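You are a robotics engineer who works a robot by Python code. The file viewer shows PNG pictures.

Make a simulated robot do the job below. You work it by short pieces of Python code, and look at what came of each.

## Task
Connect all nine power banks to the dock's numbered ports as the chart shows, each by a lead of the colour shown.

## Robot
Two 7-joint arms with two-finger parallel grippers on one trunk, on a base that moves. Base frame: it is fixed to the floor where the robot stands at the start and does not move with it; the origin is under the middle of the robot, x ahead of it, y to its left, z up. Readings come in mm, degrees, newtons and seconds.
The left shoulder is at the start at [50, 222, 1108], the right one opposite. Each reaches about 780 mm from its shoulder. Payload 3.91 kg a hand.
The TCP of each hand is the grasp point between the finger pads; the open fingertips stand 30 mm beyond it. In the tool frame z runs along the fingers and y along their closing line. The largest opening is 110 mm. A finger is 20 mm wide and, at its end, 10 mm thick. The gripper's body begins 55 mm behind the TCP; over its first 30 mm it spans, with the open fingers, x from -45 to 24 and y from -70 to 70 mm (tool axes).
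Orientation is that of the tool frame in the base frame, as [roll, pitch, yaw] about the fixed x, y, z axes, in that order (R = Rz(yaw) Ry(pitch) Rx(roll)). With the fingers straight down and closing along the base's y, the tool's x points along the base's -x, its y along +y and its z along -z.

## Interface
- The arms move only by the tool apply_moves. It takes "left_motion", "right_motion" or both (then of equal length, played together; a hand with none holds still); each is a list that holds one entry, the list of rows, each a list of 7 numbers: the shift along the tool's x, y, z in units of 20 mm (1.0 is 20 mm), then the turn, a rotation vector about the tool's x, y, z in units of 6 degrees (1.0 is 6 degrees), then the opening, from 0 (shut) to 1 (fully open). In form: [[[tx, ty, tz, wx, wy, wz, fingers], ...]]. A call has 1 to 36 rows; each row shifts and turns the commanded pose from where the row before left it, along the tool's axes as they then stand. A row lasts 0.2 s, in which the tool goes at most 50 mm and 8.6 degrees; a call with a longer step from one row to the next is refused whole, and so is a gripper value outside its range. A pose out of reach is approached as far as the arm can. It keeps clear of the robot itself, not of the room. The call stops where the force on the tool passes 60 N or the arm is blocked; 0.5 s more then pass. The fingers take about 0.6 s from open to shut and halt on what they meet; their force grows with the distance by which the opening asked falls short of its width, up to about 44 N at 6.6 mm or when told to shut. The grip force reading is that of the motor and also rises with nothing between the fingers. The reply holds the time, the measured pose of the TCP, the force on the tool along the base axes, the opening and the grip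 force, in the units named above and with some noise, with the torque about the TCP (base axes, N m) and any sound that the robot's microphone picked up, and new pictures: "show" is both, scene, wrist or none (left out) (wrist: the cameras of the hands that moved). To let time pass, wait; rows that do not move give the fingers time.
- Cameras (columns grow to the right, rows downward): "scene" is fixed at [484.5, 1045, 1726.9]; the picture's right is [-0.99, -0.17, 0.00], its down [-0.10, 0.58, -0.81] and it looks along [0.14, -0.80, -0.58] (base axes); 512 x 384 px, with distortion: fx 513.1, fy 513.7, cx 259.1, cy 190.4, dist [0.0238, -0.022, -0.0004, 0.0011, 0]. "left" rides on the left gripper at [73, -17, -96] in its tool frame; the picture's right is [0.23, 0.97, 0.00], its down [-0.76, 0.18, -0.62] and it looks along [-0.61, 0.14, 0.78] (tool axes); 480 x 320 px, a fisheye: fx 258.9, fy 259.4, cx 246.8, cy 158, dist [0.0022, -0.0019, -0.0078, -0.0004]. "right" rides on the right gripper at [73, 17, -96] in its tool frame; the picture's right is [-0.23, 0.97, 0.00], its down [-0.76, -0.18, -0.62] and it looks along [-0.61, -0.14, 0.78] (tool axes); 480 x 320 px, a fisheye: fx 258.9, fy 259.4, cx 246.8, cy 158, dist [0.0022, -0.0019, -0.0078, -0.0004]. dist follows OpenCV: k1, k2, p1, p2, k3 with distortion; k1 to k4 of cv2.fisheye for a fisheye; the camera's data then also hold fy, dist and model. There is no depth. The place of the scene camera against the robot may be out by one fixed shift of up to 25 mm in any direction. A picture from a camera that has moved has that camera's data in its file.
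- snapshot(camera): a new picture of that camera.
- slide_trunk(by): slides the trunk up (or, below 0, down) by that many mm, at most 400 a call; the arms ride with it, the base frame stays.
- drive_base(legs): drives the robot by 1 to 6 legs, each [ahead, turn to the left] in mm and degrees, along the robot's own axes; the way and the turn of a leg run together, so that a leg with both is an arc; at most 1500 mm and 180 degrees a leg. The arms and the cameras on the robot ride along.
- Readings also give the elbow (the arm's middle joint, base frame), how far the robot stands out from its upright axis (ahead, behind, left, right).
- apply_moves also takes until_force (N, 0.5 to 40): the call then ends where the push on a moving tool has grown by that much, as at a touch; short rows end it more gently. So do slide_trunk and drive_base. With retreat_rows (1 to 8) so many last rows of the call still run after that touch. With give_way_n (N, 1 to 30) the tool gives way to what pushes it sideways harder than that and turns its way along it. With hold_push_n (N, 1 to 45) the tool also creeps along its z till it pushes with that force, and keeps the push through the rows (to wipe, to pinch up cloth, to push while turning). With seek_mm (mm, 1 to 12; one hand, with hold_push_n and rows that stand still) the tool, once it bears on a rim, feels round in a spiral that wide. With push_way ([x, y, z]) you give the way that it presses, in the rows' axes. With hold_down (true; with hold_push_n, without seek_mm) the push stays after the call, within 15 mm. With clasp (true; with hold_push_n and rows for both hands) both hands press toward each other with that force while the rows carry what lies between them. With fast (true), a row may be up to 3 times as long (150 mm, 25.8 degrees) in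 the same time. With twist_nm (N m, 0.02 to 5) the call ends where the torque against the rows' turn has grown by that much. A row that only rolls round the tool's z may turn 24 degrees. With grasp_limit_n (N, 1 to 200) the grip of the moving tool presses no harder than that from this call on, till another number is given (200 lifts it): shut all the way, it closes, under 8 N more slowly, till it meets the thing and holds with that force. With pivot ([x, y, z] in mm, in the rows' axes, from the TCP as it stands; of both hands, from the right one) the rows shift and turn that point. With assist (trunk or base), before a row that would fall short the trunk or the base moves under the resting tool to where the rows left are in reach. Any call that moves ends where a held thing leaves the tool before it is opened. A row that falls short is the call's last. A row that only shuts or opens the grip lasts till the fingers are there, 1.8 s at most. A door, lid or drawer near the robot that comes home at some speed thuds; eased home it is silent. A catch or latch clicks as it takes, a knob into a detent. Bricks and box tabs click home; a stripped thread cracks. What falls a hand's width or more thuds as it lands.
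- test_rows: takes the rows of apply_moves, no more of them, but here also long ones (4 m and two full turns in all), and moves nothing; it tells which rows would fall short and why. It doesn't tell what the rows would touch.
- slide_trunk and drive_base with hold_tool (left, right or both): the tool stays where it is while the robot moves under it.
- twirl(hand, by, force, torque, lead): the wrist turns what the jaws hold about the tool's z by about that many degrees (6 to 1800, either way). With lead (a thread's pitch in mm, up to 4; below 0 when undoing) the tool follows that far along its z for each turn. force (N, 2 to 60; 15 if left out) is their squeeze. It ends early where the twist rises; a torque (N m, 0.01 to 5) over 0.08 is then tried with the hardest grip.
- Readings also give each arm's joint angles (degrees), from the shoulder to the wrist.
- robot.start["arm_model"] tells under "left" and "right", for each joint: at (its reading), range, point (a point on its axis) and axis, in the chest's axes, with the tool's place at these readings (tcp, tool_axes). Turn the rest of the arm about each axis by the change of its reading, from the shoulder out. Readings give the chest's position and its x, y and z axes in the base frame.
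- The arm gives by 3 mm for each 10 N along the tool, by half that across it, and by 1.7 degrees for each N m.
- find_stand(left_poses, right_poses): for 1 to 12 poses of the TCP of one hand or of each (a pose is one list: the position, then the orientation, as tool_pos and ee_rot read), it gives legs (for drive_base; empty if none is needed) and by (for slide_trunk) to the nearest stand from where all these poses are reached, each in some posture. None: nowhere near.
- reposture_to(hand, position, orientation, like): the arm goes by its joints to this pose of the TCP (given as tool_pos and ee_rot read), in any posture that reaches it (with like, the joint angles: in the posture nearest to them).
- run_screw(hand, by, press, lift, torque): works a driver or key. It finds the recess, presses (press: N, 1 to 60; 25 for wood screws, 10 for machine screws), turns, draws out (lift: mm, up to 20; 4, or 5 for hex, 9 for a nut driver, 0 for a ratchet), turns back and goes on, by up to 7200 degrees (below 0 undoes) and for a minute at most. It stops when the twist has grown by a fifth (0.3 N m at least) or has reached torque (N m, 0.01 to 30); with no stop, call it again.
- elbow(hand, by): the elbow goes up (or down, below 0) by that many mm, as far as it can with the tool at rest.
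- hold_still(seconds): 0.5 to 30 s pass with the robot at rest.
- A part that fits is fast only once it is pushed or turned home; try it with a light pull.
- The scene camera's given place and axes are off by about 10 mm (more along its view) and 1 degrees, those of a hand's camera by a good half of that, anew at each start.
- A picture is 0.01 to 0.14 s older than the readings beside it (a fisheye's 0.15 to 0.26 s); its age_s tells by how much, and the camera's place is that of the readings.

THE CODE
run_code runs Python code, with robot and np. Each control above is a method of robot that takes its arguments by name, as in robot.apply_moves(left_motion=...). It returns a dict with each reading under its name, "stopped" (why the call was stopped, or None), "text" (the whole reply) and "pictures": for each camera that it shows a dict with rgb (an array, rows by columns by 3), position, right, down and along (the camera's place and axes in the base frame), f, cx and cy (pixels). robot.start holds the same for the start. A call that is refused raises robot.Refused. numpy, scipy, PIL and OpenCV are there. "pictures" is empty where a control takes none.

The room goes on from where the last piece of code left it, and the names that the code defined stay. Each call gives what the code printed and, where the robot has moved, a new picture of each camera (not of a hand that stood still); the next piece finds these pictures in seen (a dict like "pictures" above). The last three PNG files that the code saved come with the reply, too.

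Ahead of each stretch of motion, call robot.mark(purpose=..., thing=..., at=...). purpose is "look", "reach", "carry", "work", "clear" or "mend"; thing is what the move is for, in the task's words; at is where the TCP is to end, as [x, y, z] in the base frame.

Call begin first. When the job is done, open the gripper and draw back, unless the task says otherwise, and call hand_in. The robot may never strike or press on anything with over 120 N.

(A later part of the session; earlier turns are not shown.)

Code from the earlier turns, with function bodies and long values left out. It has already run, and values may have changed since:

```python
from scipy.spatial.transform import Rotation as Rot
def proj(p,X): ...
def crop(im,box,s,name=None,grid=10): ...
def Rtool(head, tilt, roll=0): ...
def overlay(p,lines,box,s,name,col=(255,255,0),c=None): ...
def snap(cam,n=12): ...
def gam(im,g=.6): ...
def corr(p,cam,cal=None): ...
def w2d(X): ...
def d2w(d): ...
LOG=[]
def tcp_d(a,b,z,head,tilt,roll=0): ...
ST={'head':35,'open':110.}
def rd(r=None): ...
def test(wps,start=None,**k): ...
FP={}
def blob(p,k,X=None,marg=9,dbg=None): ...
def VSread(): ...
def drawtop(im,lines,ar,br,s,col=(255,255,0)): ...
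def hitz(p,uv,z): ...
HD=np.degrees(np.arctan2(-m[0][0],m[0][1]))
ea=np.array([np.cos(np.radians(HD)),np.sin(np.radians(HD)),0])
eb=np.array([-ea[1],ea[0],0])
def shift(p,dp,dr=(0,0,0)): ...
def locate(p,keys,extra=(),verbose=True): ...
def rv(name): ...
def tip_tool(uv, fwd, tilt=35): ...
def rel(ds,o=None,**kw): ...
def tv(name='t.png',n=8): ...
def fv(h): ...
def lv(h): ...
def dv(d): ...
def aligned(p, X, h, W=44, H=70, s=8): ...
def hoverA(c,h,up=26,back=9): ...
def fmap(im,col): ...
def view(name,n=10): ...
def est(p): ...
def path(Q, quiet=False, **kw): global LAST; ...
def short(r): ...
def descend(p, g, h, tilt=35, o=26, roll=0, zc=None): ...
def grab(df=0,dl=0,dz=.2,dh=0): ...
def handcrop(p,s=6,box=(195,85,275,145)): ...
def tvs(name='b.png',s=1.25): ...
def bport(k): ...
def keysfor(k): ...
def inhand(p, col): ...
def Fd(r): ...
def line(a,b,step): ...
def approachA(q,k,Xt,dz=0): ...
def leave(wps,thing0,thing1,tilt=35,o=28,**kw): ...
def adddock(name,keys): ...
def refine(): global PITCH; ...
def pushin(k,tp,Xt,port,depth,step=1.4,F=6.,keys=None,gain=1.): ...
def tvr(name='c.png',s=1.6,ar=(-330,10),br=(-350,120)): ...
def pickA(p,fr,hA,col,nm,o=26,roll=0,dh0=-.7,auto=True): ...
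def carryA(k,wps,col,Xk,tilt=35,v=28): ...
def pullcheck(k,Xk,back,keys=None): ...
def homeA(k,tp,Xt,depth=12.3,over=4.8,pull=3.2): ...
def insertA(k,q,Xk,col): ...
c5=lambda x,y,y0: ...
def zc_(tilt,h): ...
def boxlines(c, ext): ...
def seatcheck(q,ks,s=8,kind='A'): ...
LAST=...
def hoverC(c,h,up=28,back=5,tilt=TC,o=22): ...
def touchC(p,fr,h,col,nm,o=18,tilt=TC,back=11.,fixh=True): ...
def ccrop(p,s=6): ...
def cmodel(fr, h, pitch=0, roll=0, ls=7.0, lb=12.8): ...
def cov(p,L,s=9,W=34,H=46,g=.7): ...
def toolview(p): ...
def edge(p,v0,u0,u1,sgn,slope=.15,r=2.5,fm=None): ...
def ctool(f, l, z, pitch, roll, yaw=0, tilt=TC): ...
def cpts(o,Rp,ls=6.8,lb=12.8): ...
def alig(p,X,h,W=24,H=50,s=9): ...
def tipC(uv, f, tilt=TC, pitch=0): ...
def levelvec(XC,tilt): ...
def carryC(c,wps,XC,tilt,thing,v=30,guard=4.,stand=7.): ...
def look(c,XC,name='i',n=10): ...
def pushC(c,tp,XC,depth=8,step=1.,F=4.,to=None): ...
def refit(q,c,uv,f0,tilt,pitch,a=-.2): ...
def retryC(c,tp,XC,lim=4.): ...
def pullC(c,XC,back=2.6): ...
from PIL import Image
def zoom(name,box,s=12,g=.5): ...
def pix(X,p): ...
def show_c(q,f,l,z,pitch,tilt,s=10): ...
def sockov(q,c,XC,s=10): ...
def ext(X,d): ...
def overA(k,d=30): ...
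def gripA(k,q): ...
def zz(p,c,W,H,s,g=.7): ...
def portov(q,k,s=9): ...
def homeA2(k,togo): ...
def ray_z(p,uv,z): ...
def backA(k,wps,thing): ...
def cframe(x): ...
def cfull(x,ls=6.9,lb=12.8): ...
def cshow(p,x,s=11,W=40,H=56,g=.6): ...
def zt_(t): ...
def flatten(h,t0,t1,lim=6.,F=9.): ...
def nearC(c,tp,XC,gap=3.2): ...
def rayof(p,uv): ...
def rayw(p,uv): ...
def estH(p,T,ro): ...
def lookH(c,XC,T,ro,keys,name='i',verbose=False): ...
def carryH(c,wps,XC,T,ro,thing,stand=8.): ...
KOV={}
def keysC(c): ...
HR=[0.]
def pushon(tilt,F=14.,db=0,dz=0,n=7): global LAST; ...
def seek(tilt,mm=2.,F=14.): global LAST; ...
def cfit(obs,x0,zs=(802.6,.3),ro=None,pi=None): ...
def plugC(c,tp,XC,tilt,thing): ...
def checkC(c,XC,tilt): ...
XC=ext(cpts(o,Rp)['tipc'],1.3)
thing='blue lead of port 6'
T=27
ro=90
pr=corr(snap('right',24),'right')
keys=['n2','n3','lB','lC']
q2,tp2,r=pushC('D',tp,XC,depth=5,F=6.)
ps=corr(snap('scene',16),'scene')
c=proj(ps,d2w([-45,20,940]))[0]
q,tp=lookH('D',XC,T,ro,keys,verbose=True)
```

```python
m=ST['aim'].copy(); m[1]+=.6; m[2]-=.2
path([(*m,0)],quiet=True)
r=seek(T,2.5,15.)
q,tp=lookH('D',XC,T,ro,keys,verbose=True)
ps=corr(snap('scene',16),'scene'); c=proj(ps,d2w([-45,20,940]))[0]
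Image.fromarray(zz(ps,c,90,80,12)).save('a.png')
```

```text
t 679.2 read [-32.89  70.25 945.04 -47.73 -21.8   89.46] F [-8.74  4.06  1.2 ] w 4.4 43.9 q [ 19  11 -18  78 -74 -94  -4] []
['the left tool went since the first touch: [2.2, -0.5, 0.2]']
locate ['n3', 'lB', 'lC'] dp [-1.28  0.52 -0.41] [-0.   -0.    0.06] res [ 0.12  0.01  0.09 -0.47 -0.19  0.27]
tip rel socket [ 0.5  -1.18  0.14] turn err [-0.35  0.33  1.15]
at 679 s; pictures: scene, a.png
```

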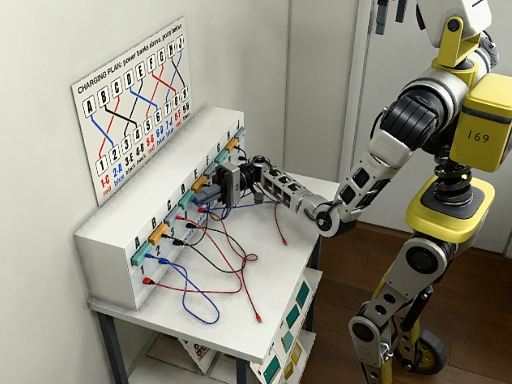

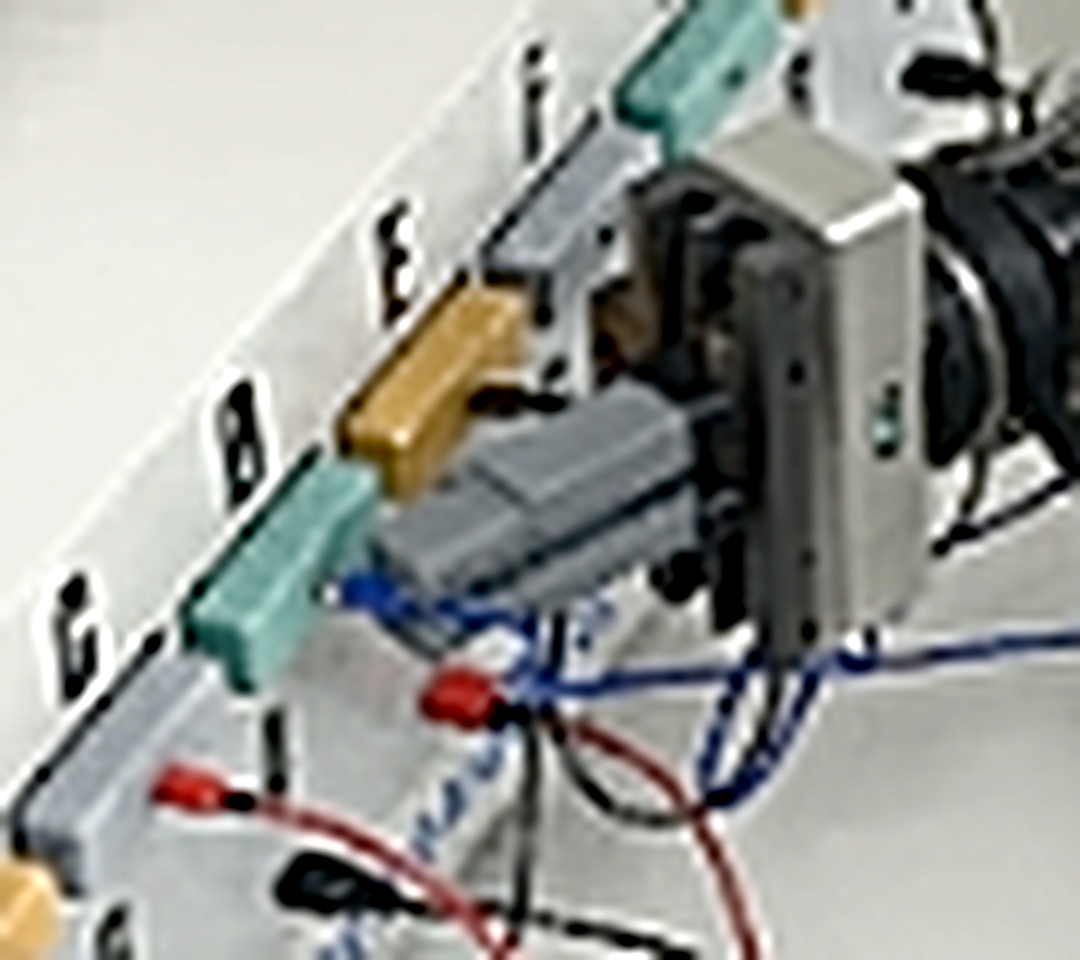

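```python
print(LAST['text'])
r=robot.hold_still(seconds=.6); F=np.array(r['left_force']); M=np.array(r['left_wrist_torque']); print('F',F@ea,F@eb,F[2],'M',M@ea,M@eb,M[2])
q,tp=lookH('D',XC,T,ro,keys,verbose=True)
ims=sockov(q,'D',XC); Image.fromarray(np.hstack([np.array(i) for i in ims])).save('a.png')
pr=corr(snap('right',24),'right'); c=proj(pr,d2w([-45,20,940]))[0]; Image.fromarray(zz(pr,c,70,70,12)).save('b.png')
Image.fromarray(q['rgb']).resize((1440,960),Image.LANCZOS).save('c.png')
```

```text
time: 679.2
left_tool_pos: [789.0, 31.4, 945.3]
left_ee_rot: [90.5, -0.2, 142.0]
left_force: [-7.7, 5.8, 1.2]
left_mean force: [-7.15, 4.05, -1.93]
left_wrist_torque: [0.07, -0.1, 0.16]
left_grip_width: 4.4
left_grip_force: 43.9
left_joint angles: [19.1, 11.2, -18.0, 78.2, -73.8, -94.5, -3.5]
left_elbow: [455.9, 70.6, 949.3]
right_tool_pos: [355.7, -313.7, 1320.8]
right_ee_rot: [179.9, 0.1, 152.6]
right_force: [-0.1, 0.2, 0.0]
right_mean force: [-0.03, -0.02, -0.01]
right_wrist_torque: [-0.01, 0.01, -0.01]
right_grip_width: 110.2
right_grip_force: 0.1
right_joint angles: [126.3, 33.5, -67.6, 109.1, -43.0, 114.4, -87.2]
right_elbow: [239.9, -544.7, 1380.1]
left joints allow a turn about the tool's z of: [180.0, -170.0]
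the left tool went since the first touch: [2.2, -0.5, 0.2]
trunk travel left (down, up): [-461.0, 21.0]
robot x, y, heading: [180.4, -97.8, -27.6]
stands out: [511.0, 293.0, 424.0, 438.0]
chest position: [181.7, -95.3, 1219.1]
chest axes: [[0.8869, -0.462, 0.0011], [0.462, 0.8869, 0.0], [-0.001, 0.0005, 1.0]]
F -8.045207983222504 1.7563110506663921 1.3 M 0.07958661662117576 -0.08524066198003152 0.13
locate ['n3', 'lB', 'lC'] dp [-1.14  0.62 -0.42] [-0.01 -0.    0.05] res [ 0.13  0.    0.03 -0.47 -0.15  0.29]
tip rel socket [ 0.66 -1.09  0.12] turn err [-0.36  0.34  1.12]
at 680 s; pictures: scene, a.png, b.png, c.png
```

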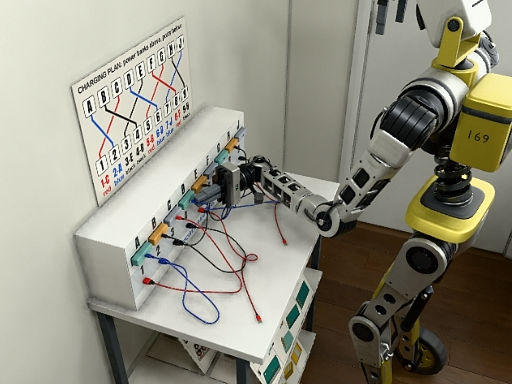

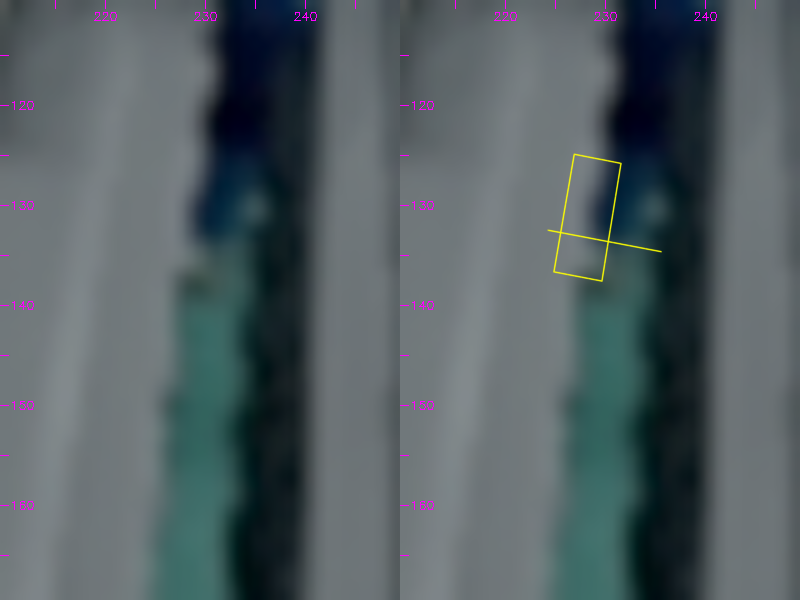

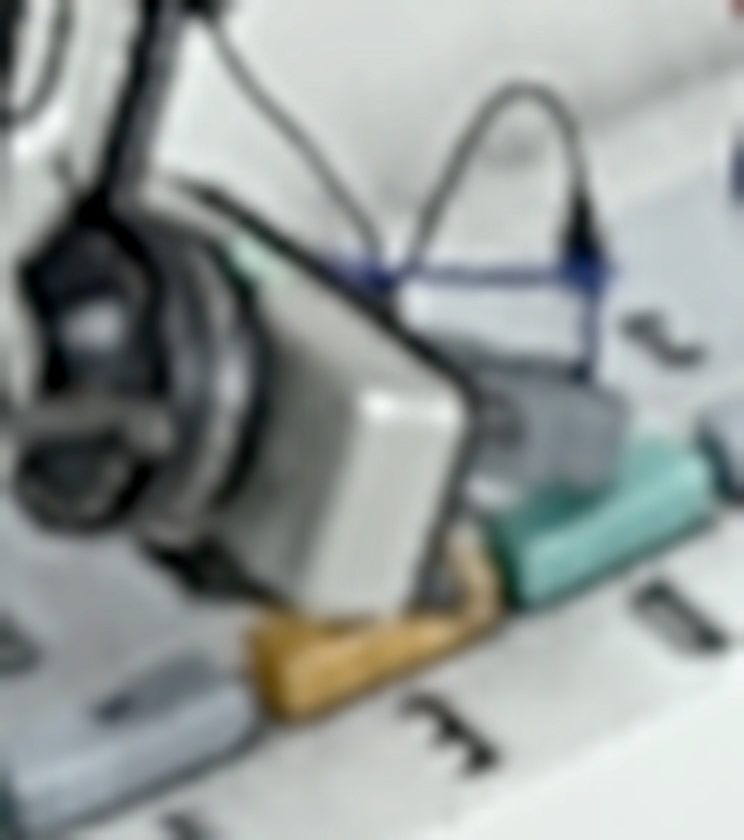

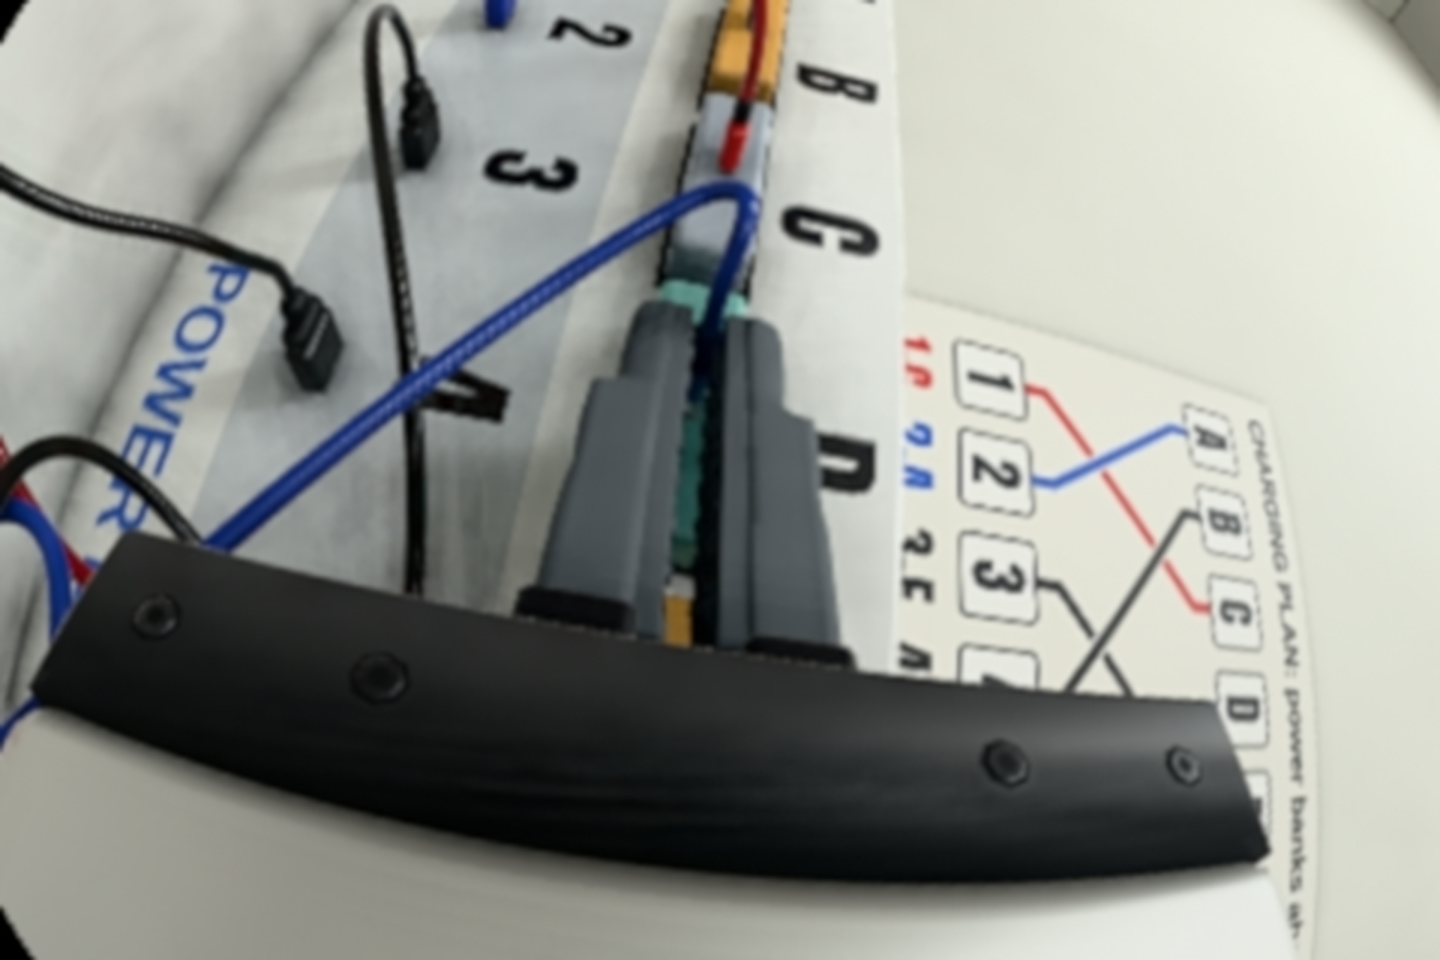

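```python
def sockov2(q,c,XC,s=12,box=(218,118,244,156),g=.7):
    S=FP['c'+c]; cs=[d2w(S+np.array([0,y,z])) for y,z in [(4.3,1.5),(-4.3,1.5),(-4.3,-1.5),(4.3,-1.5)]]
    L=[(cs[i],cs[(i+1)%4]) for i in range(4)]
    Tt=q['P']+q['R']@XC; y=q['R'][:,1]*1.2; w=eb*4.15
    c2=[Tt+w+y,Tt-w+y,Tt-w-y,Tt+w-y]; L2=[(c2[i],c2[(i+1)%4]) for i in range(4)]
    im=crop(np.clip(gam(q['rgb'],g).astype(float)*1.5,0,255).astype(np.uint8),box,s,grid=5); a=im.copy(); b=im.copy()
    return [np.array(a),np.array(overlay(q,L,np.array(box),s,None,c=im)),np.array(overlay(q,L2,np.array(box),s,None,c=b))]
q0=locate(rv('sD'),keys)
qg=rv('gD')
Image.fromarray(np.vstack([np.hstack(sockov2(q0,'D',XC)),np.hstack(sockov2(q,'D',XC))])).save('a.png')
im=crop(qg['rgb'],(218,118,244,156),14,grid=5); im2=crop(np.clip((qg['rgb'].astype(float)-150)*3,0,255).astype(np.uint8),(218,118,244,156),14,grid=5); Image.fromarray(np.hstack([np.array(im),np.array(im2)])).save('b.png')
print(pix(XC,qg))
```

```text
locate ['n2', 'n3', 'lB', 'lC'] dp [-2.17  1.12 -0.9 ] [0.03 0.01 0.07] res [ 0.13 -0.1   0.07 -0.05  0.03 -0.41 -0.21  0.4 ]
[228.09 133.23]
at 680 s; pictures: a.png, b.png
```

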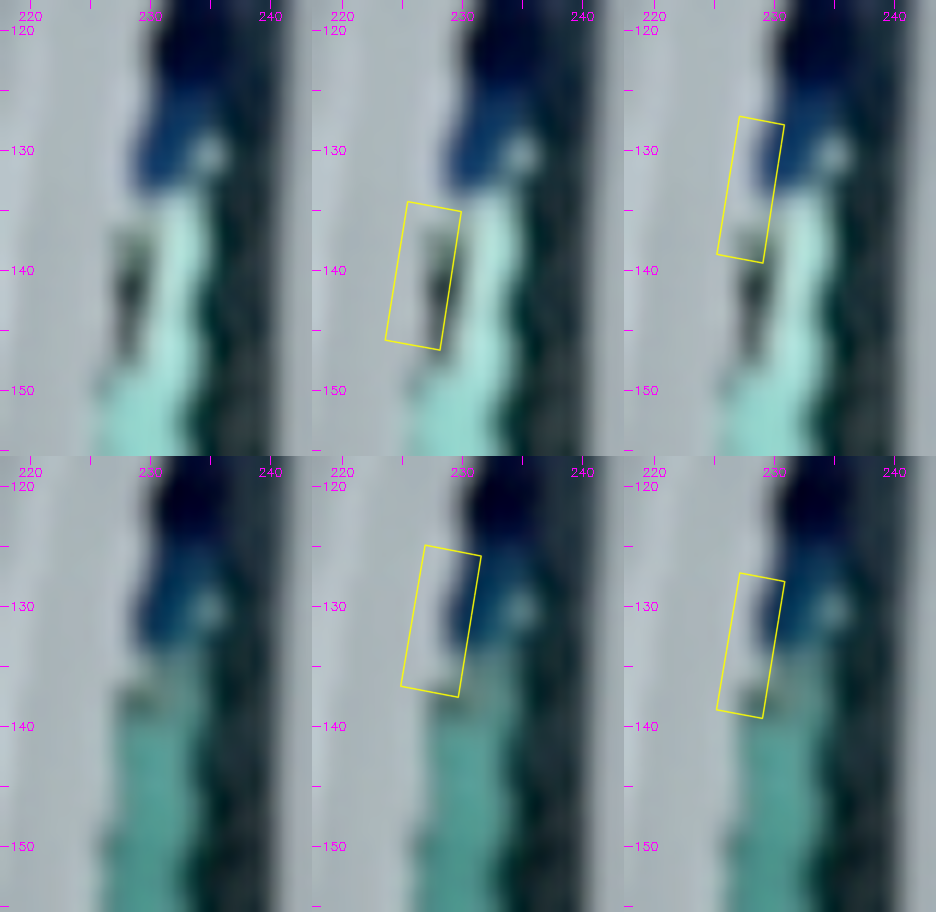

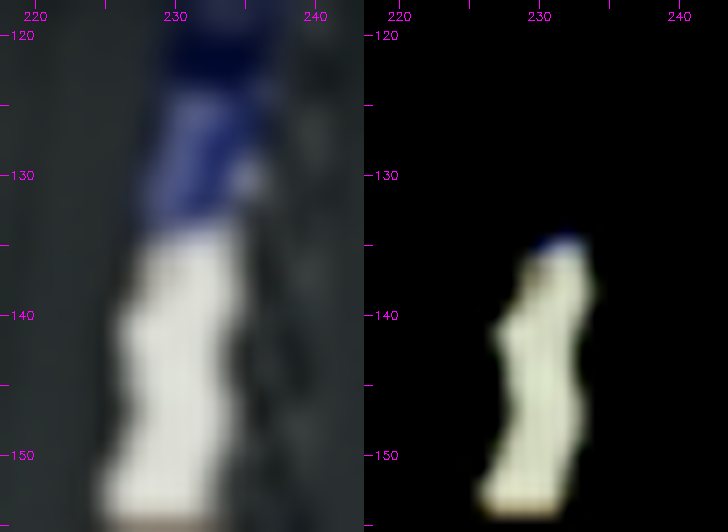

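```python
r=pushon(T,16.,db=.6,dz=.5,n=9)
M=np.array(r['left_wrist_torque']); print('M',M@ea,M@eb,M[2])
q,tp=lookH('D',XC,T,ro,keys,verbose=True)
Image.fromarray(np.hstack(sockov2(q,'D',XC))).save('a.png')
ps=corr(snap('scene',16),'scene'); c=proj(ps,d2w([-45,20,940]))[0]
Image.fromarray(zz(ps,c,90,80,12)).save('b.png')
```

```text
t 682.0 read [ -33.     70.74  945.   -115.93  -90.     89.8 ] F [-15.67   1.05  -0.5 ] w 4.4 44.7 q [ 19  11 -18  77 -74 -94  -3] []
M 0.020235568317538324 -0.04680301031842118 0.09
locate ['n3', 'lB', 'lC'] dp [-1.17  0.25 -0.59] [0.02 0.01 0.05] res [ 0.1  -0.08  0.12 -0.39 -0.21  0.35]
tip rel socket [ 1.02 -1.15  0.29] turn err [0.11 0.22 1.21]
at 682 s; pictures: scene, a.png, b.png
```

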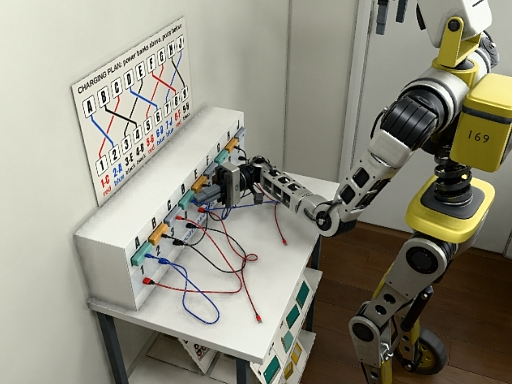

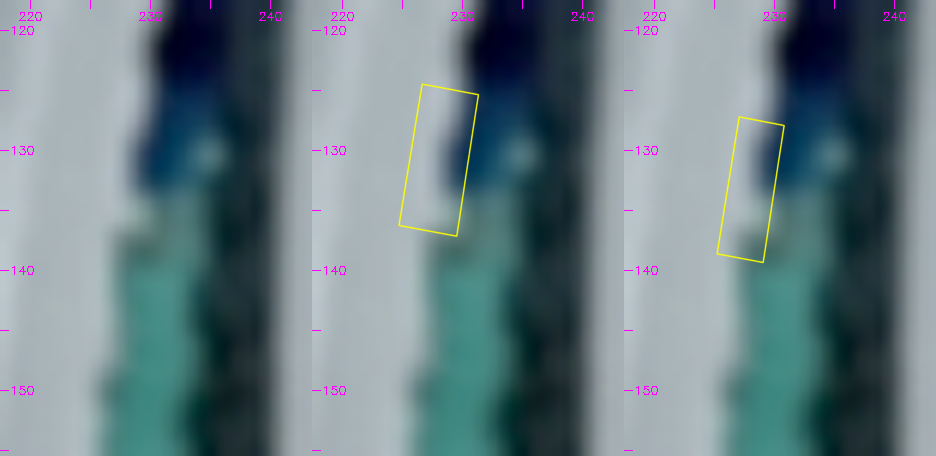

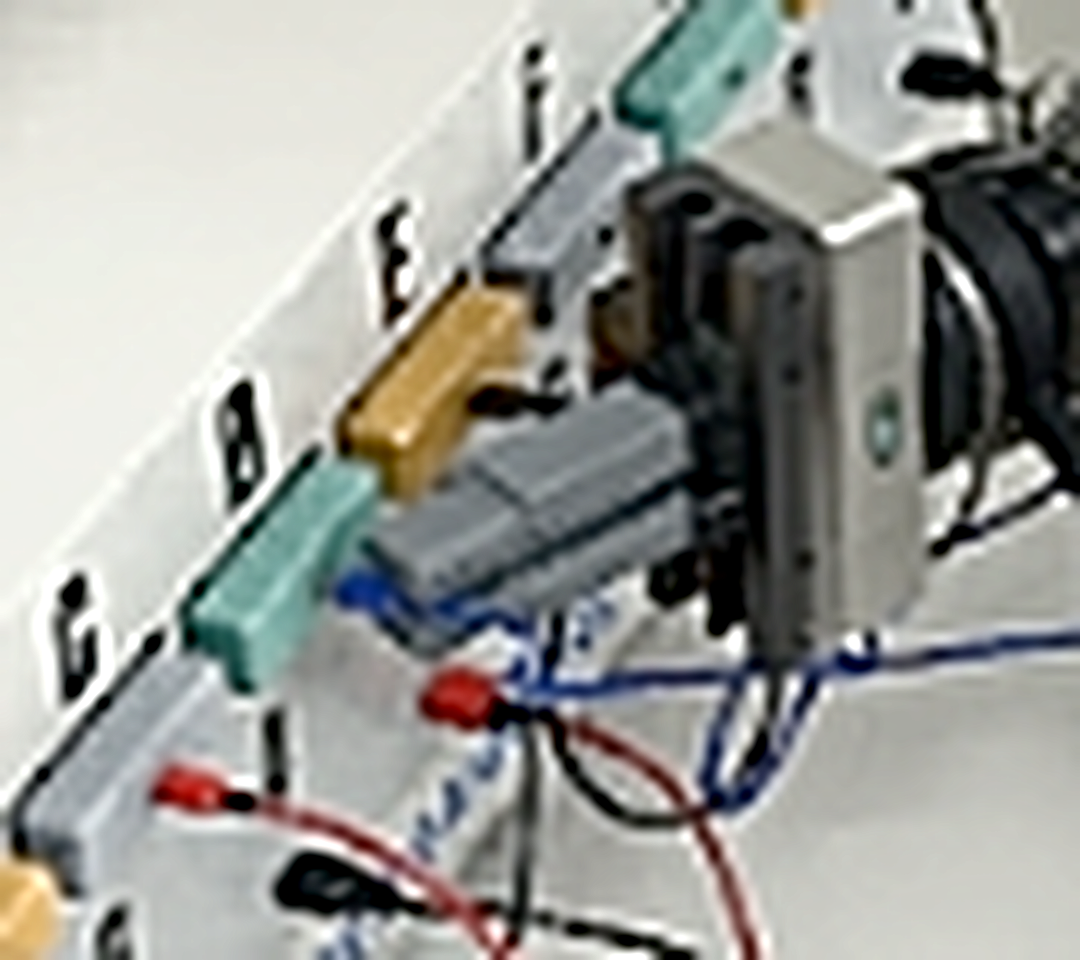

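```python
for t_,(P,R),(Pc,Rc_),qj in LOG:
    if abs(R[2,1])>.95:
        tip=w2d(P+30*R[:,2]); w=np.degrees(Rot.from_matrix(R@Rtool(HD,27,90).T).as_rotvec()); tipc=w2d(Pc+30*Rc_[:,2])
        print(t_,tip,tipc,np.array([w@ea,w@eb,w[2]]))
print(FP['cB'],FP['cD'])
def locate2(p,keys,margs):
    ex=[]
    for k,mg in zip(keys,margs):
        m=blob(p,k,marg=mg)
        if m is not None: ex.append((FP[k],m[0],.35,k))
    return locate(p,[],extra=ex)
for nm in ['sD','i']:
    for ks,mg in [(['n3','lB','lC'],[9,9,9]),(['n2','n3','lB','lC'],[4.5,9,9,9])]:
        qq=locate2(rv(nm),ks,mg); S=FP['cD']
        print(nm,'tp',w2d(qq['P']+qq['R']@XC)-S,'end px',proj(qq,d2w(S+[0,-4.3,0]))[0],'top',proj(qq,d2w(S+[0,0,1.5]))[0])
qb=locate2(rv('sB'),['n1','lA','n2'],[6,6,6]); print(w2d(qb['P']+qb['R']@XC)-FP['cB'])
Image.fromarray(np.vstack([np.hstack(sockov2(qb,'B',XC)),np.hstack(sockov2(q0,'D',XC))])).save('a.png')
```

```text
518.1 [-44.61 213.98 945.41] [-46.16 215.01 946.13] [ 0.4  -0.09  1.07]
519.1 [-35.52 214.49 944.81] [-36.85 213.59 947.81] [ 0.4  -0.09  1.07]
521.5 [-32.6  213.92 945.81] [-34.83 214.33 946.97] [ 0.4  -0.09  1.47]
534.6 [-27.4  215.36 944.71] [-28.71 215.52 946.69] [-1.79  0.22  1.26]
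535.0 [-29.34 214.56 943.26] [-30.07 214.44 944.92] [-1.66  0.26  1.66]
659.9 [-43.04  71.16 943.6 ] [-42.03  71.71 947.47] [-0.04  0.36  0.17]
662.1 [-35.55  70.85 945.05] [-35.11  70.89 947.45] [0.05 0.31 0.27]
662.3 [-35.55  70.85 945.05] [-35.11  70.81 947.44] [0.05 0.31 0.27]
[-16.5  215.63 944.43] [-16.03  72.22 944.33]
locate ['n3', 'lB', 'lC'] dp [-2.18  1.09 -0.91] [0.01 0.01 0.06] res [ 0.11 -0.1   0.07 -0.43 -0.18  0.38]
sD tp [-9.15  0.25 -0.43] end px [225.9  146.21] top [229.08 140.79]
locate ['n2', 'n3', 'lB', 'lC'] dp [-2.17  1.12 -0.9 ] [0.03 0.01 0.07] res [ 0.13 -0.1   0.07 -0.05  0.03 -0.41 -0.21  0.4 ]
sD tp [-9.15  0.29 -0.42] end px [225.88 146.26] top [229.06 140.83]
locate ['n3', 'lB', 'lC'] dp [-1.17  0.25 -0.59] [0.02 0.01 0.05] res [ 0.1  -0.08  0.12 -0.39 -0.21  0.35]
i tp [ 1.02 -1.15  0.29] end px [227.16 136.73] top [230.47 131.2 ]
locate ['n2', 'n3', 'lB', 'lC'] dp [-1.17  0.26 -0.59] [0.03 0.01 0.06] res [ 0.11 -0.11  0.07 -0.03  0.07 -0.37 -0.24  0.38]
i tp [ 1.01 -1.12  0.3 ] end px [227.14 136.77] top [230.46 131.24]
locate ['n1', 'lA', 'n2'] dp [-1.45  1.15 -0.5 ] [-0.06 -0.02  0.03] res [ 0.16  0.03 -0.12 -0.38 -0.02  0.22]
[-10.8    0.2    0.27]
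at 682 s; pictures: a.png
```

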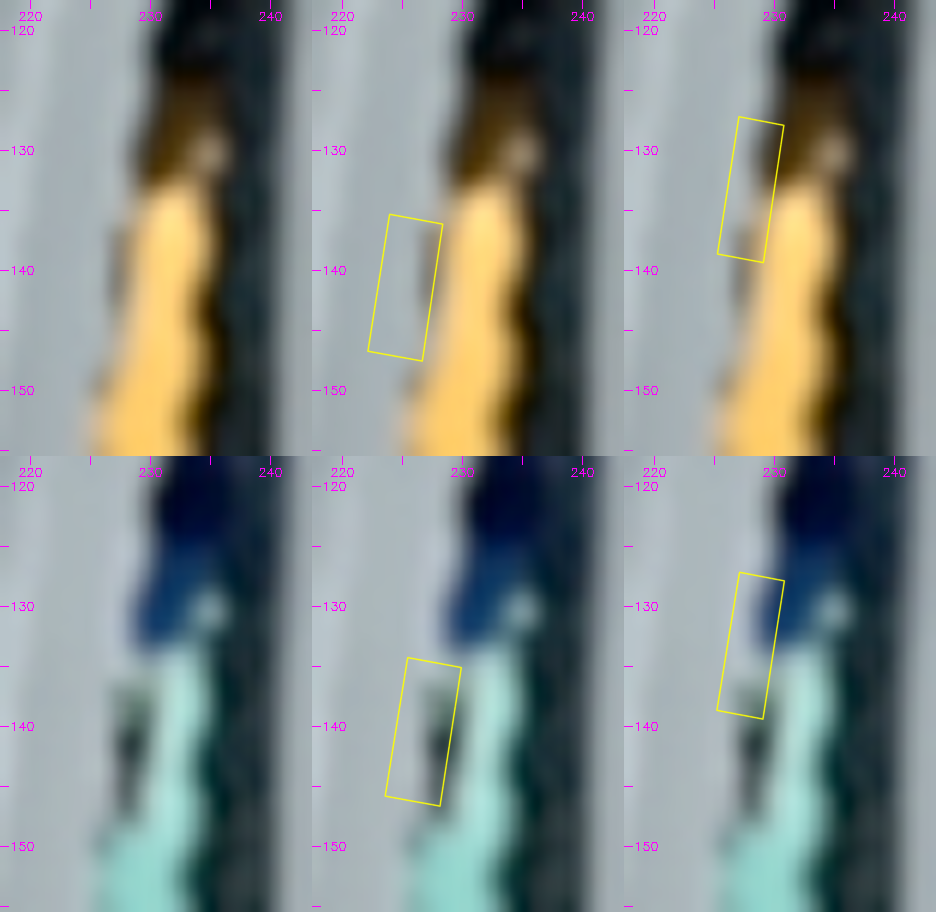

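```python
a0=ST['aim'].copy(); z1=a0.copy(); z1[0]-=4.5; z2=z1.copy(); z2[:3]+=[-1.5,1.5,-.9]
r=path([(*x,0) for x in line(a0,z1,2.3)+[z2,z2]])
def lookD():
    qq=locate2(view('i',12),['n2','n3','lB','lC'],[4.5,9,9,9]); tp=w2d(qq['P']+qq['R']@XC)-FP['cD']; print('tp',tp,'turn',estH(qq,T,ro)[3:]); return qq,tp
q,tp=lookD()
Image.fromarray(np.hstack(sockov2(q,'D',XC))).save('a.png')
```

```text
t 682.9 read [ -33.11   71.03  945.06  171.91 -161.56   89.68] F [-0.98 -0.21  0.6 ] w 4.4 44.6 q [ 19  12 -18  79 -74 -94  -3] []
locate ['n3', 'lB', 'lC'] dp [-1.3  -0.   -1.07] [-0.02  0.01  0.06] res [ 0.11 -0.01 -0.05 -0.57 -0.08  0.37]
tp [ 1.03 -0.91  0.05] turn [ 0.24 -0.01  0.56]
at 683 s; pictures: scene, a.png
```

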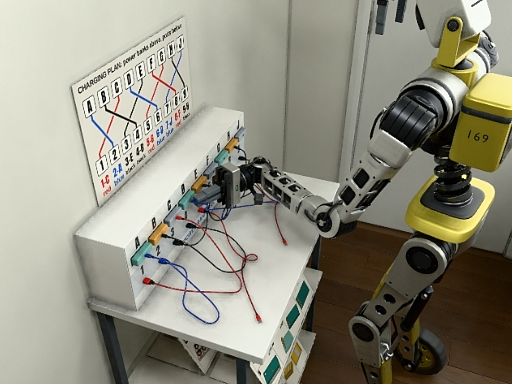

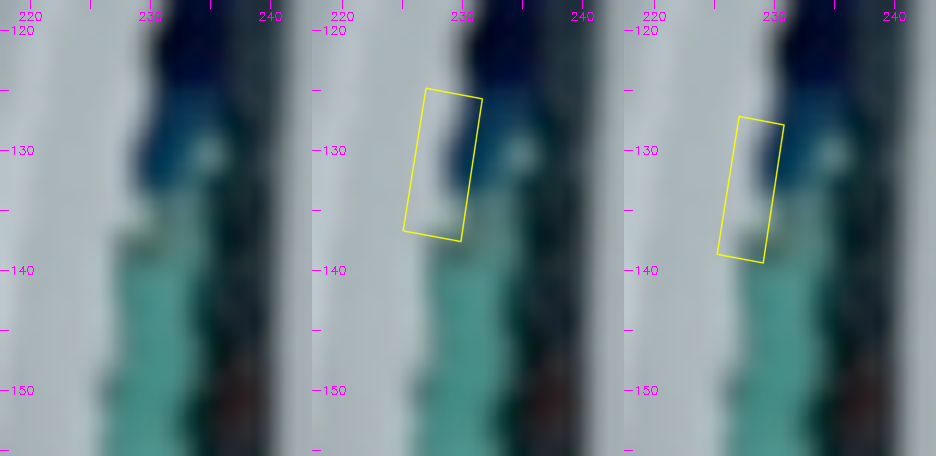

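```python
a0=ST['aim'].copy(); z1=a0.copy(); z1[:3]+=[-1.2,.5,-.3]; z2=a0.copy(); z2[:3]+=[-1.2,1.4,-.8]
r=path([(*z1,0),(*z2,0),(*z2,0)])
q,tp=lookD()
Image.fromarray(np.hstack(sockov2(q,'D',XC))).save('a.png')
```

```text
t 683.6 read [ -32.59   70.05  944.91  167.01 -165.96   89.59] F [ 2.74 -1.36  3.5 ] w 4.4 43.8 q [ 18  12 -18  79 -74 -94  -3] []
locate ['n3', 'lB', 'lC'] dp [-1.4   1.05 -0.54] [-0.02  0.    0.06] res [ 0.16  0.   -0.01 -0.56 -0.14  0.32]
tp [ 0.83 -1.12  0.05] turn [ 0.35 -0.1   0.04]
at 684 s; pictures: scene, a.png
```

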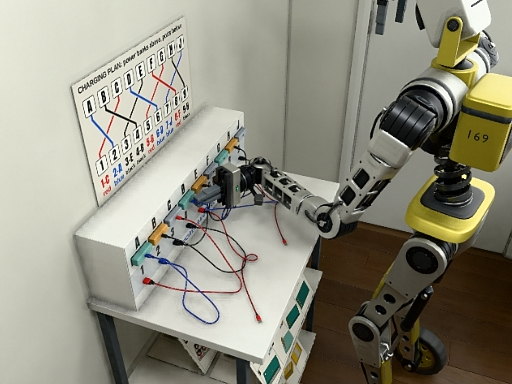

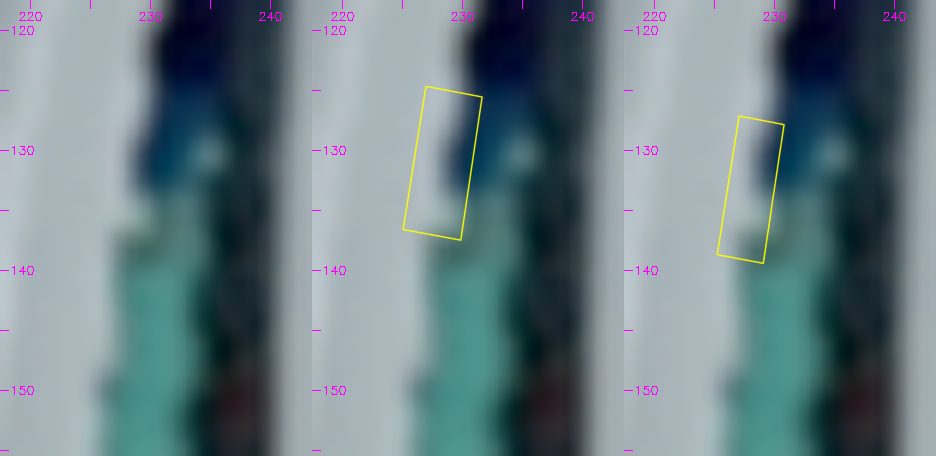

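```python
def FM(r):
    F=np.array(r.get('left_mean force',r['left_force'])); M=np.array(r['left_wrist_torque']); print('F',np.array([F@ea,F@eb,F[2]]),'M',np.array([M@ea,M@eb,M[2]]))
FM(LAST); print([l for l in LAST['text'].split('\n') if 'heard' in l or 'mean' in l])
for i in range(2):
    r=robot.hold_still(seconds=.5); FM(r)
```

```text
F [ 2.74 -1.36  3.5 ] M [ 0.09 -0.11 -0.22]
[]
F [ 2.72 -2.12  2.8 ] M [ 0.07 -0.13 -0.21]
F [ 3.02 -1.89  2.88] M [ 0.1  -0.09 -0.16]
at 685 s; pictures: scene
```

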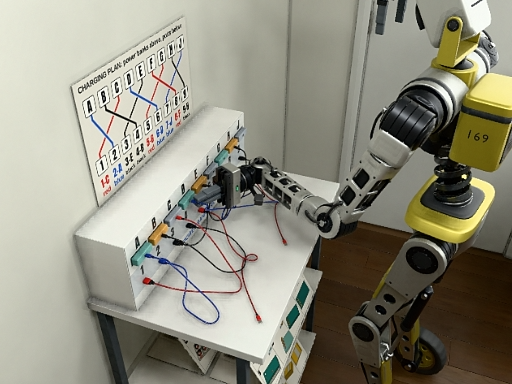

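```python
r=pushon(T,20.,db=-3.0,dz=1.4,n=11); FM(r)
q,tp=lookD()
Image.fromarray(np.hstack(sockov2(q,'D',XC))).save('a.png')
ps=corr(snap('scene',16),'scene'); c=proj(ps,d2w([-45,20,940]))[0]
Image.fromarray(zz(ps,c,90,80,12)).save('b.png')
```

```text
t 687.3 read [ -30.57   70.1   944.81 -179.46 -153.43   89.55] F [-20.36   2.91   3.2 ] w 4.4 44.1 q [ 20  11 -18  76 -74 -94  -3] ['heard: snap']
F [-18.56   2.18   3.16] M [ 0.08 -0.14 -0.11]
locate ['n3', 'lB', 'lC'] dp [-1.35  0.68 -0.65] [-0.02  0.01  0.05] res [ 0.11 -0.02 -0.04 -0.42 -0.07  0.28]
tp [ 3.19 -1.13 -0.05] turn [ 0.41 -0.01  1.01]
at 687 s; pictures: scene, a.png, b.png
```

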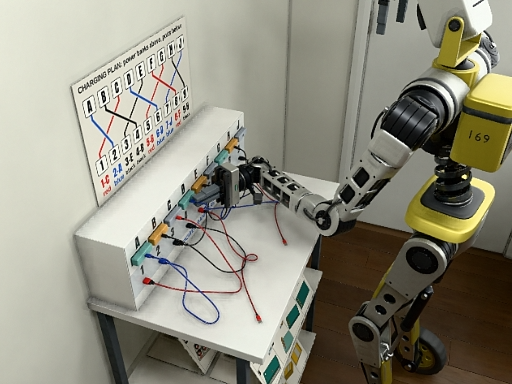

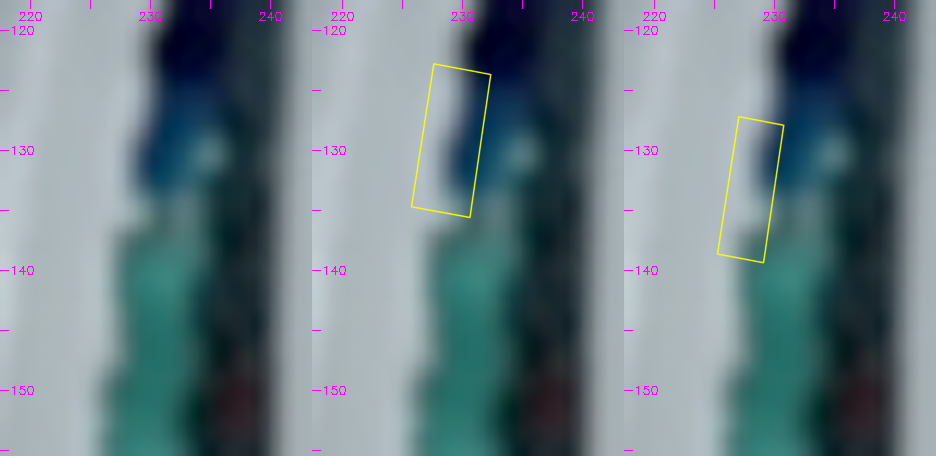

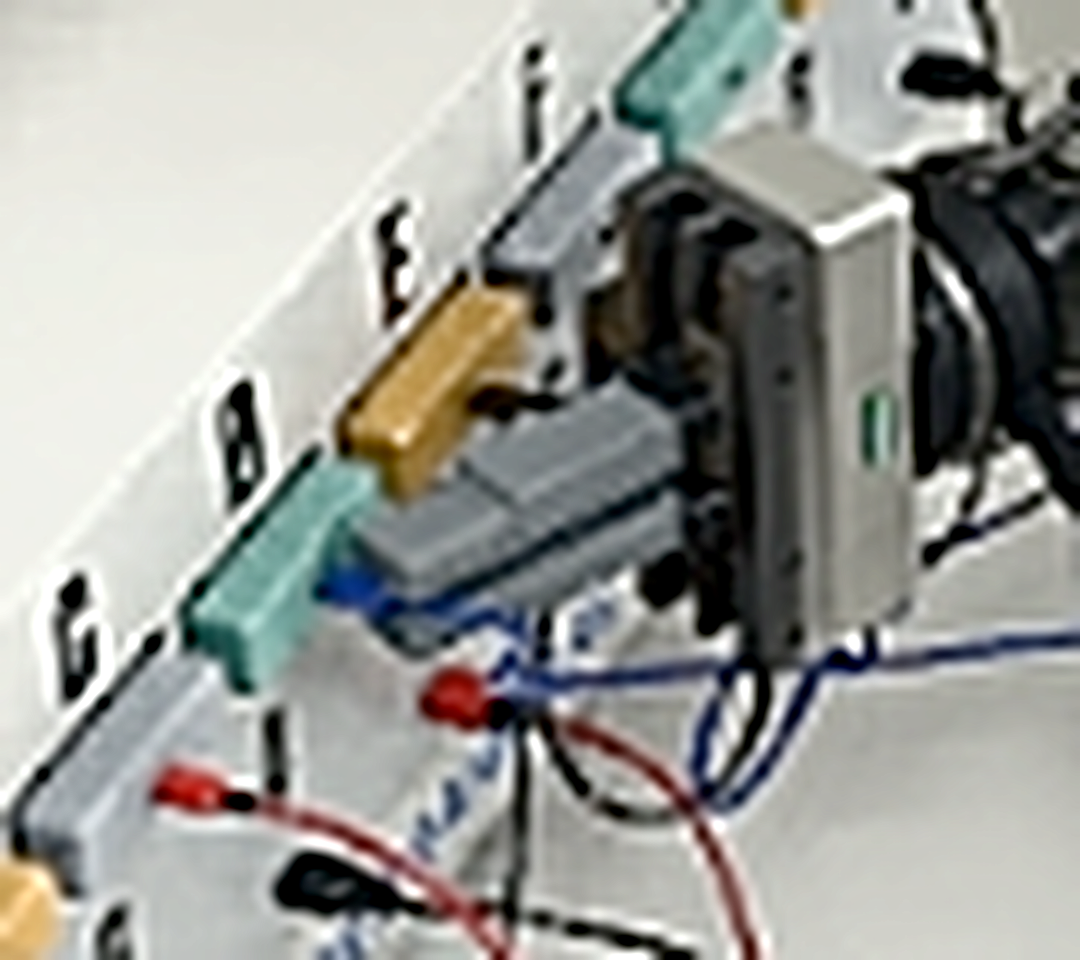

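```python
a0=ST['aim'].copy(); z1=a0.copy(); z1[:3]+=[-5,1.4,1.0]
z2=z1.copy(); z2[:3]+=[-2,2.,0]; z2[4]=35
t=test([(*z2,0),(z2[0]+8,*z2[1:],0)],start=a0)
robot.mark(purpose='mend',thing='blue lead of port 6: swing the hand off the neighbouring lead',at=tcp_d(*z2)[0].round().tolist())
r=path([(*x,0) for x in line(a0,z1,2.7)]+[(*z1,9),(*((z1+z2)/2),9),(*z2,9),(*z2,9)]); FM(r)
q=view('i',12); T2=35
Image.fromarray(zz(q,(232,125),56,76,10)).save('a.png')
ps=corr(snap('scene',16),'scene'); c=proj(ps,d2w([-45,20,940]))[0]
Image.fromarray(zz(ps,c,90,80,12)).save('b.png')
qq=locate2(q,['n2','n3','lB','lC'],[4.5,9,9,9]); print(estH(qq,35,90))
```

```text
3 rows every row is in reach
t 688.7 read [-29.49  71.33 945.45 -79.33 -45.    89.86] F [ 0.69 -0.36 -0.5 ] w 8.6 0.0 q [ 14  15 -19  86 -71 -88  -4] []
F [ 0.69 -0.36 -0.5 ] M [-0.02 -0.    0.03]
locate ['n3', 'lC'] dp [-1.96  1.31 -0.02] [0.03 0.02 0.01] res [-0.02 -0.18  0.01  0.13]
[-31.39  72.46 945.07  -0.06   0.17   0.7 ]
at 689 s; pictures: scene, left, a.png, b.png
```

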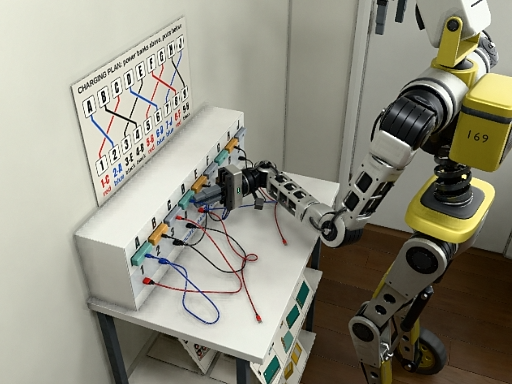

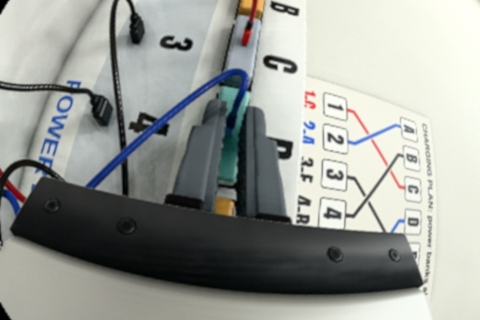

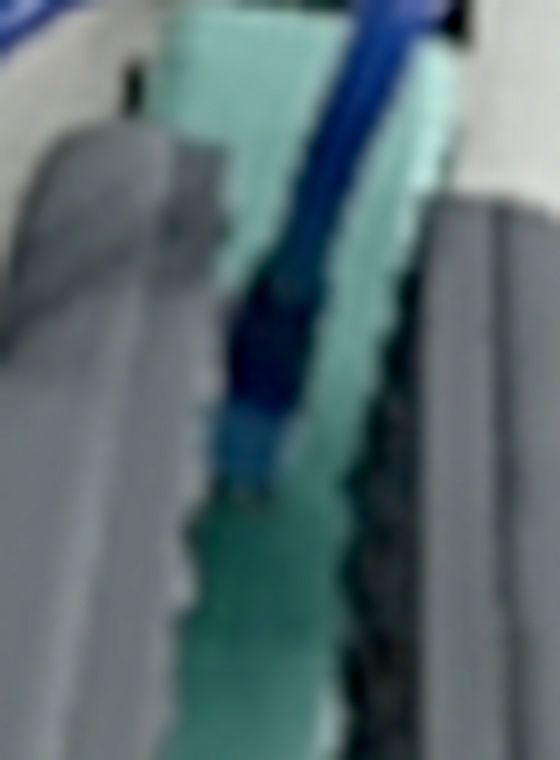

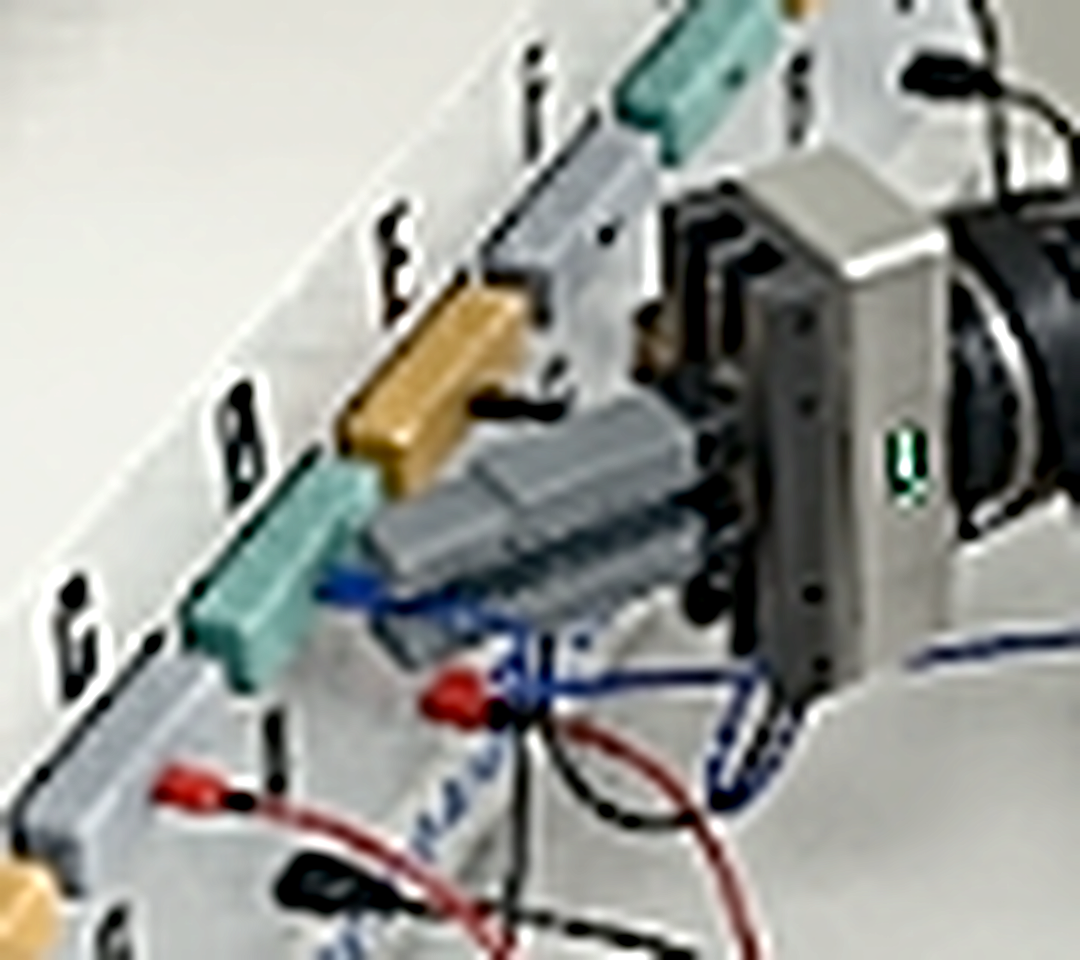

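```python
T=35
robot.mark(purpose='work',thing='%s: press its small plug into bank D'%thing,at=tcp_d(-26,73,944,0,35,90)[0].round().tolist())
m=ST['aim'].copy(); m[:3]+=[1.3,1.3,-.8]
r=path([(*m,8.6),(*m,0),(*m,0)]); FM(r)
qq=locate2(view('i',12),['n3','lC','lB'],[9,9,5]); e0=estH(qq,35,90); print(e0); im0=zz(qq,(232,125),56,76,10)
r=pushon(T,16.,db=-1.2,dz=float(np.clip(Fd(r)[2]*.3,-1,1)),n=10); FM(r)
qq=locate2(view('i',12),['n3','lC','lB'],[9,9,5]); e1=estH(qq,35,90); print(e1,e1-e0)
Image.fromarray(np.hstack([im0,zz(qq,(232,125),56,76,10)])).save('a.png')
ps=corr(snap('scene',16),'scene'); c=proj(ps,d2w([-45,20,940]))[0]
Image.fromarray(zz(ps,c,90,80,12)).save('b.png')
```

```text
t 689.6 read [-29.59  72.75 945.2  -34.33   0.    89.8 ] F [-2.14 -0.97  0.5 ] w 4.5 44.1 q [ 14  15 -19  86 -71 -88  -4] []
F [-1.76 -0.46  0.92] M [ 0.01 -0.02  0.  ]
locate ['n3', 'lC'] dp [-1.19  0.73  0.06] [0.05 0.02 0.01] res [ 0.01 -0.27 -0.03  0.23]
[-30.3   73.74 944.63  -0.1    0.14   0.76]
t 692.0 read [ -27.24   74.01  945.9  -123.13  -90.     89.9 ] F [-16.94  -0.66   0.8 ] w 4.5 44.4 q [ 15  15 -18  84 -72 -88  -4] []
F [-14.07   0.01   0.32] M [ 0.   -0.01  0.31]
locate ['n3', 'lC'] dp [-0.99  0.75 -1.21] [0.03 0.03 0.01] res [-0.   -0.22 -0.04  0.18]
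[-28.75  73.66 944.34   0.06   0.11   1.89] [ 1.55 -0.08 -0.29  0.16 -0.03  1.13]
at 692 s; pictures: scene, left, a.png, b.png
```

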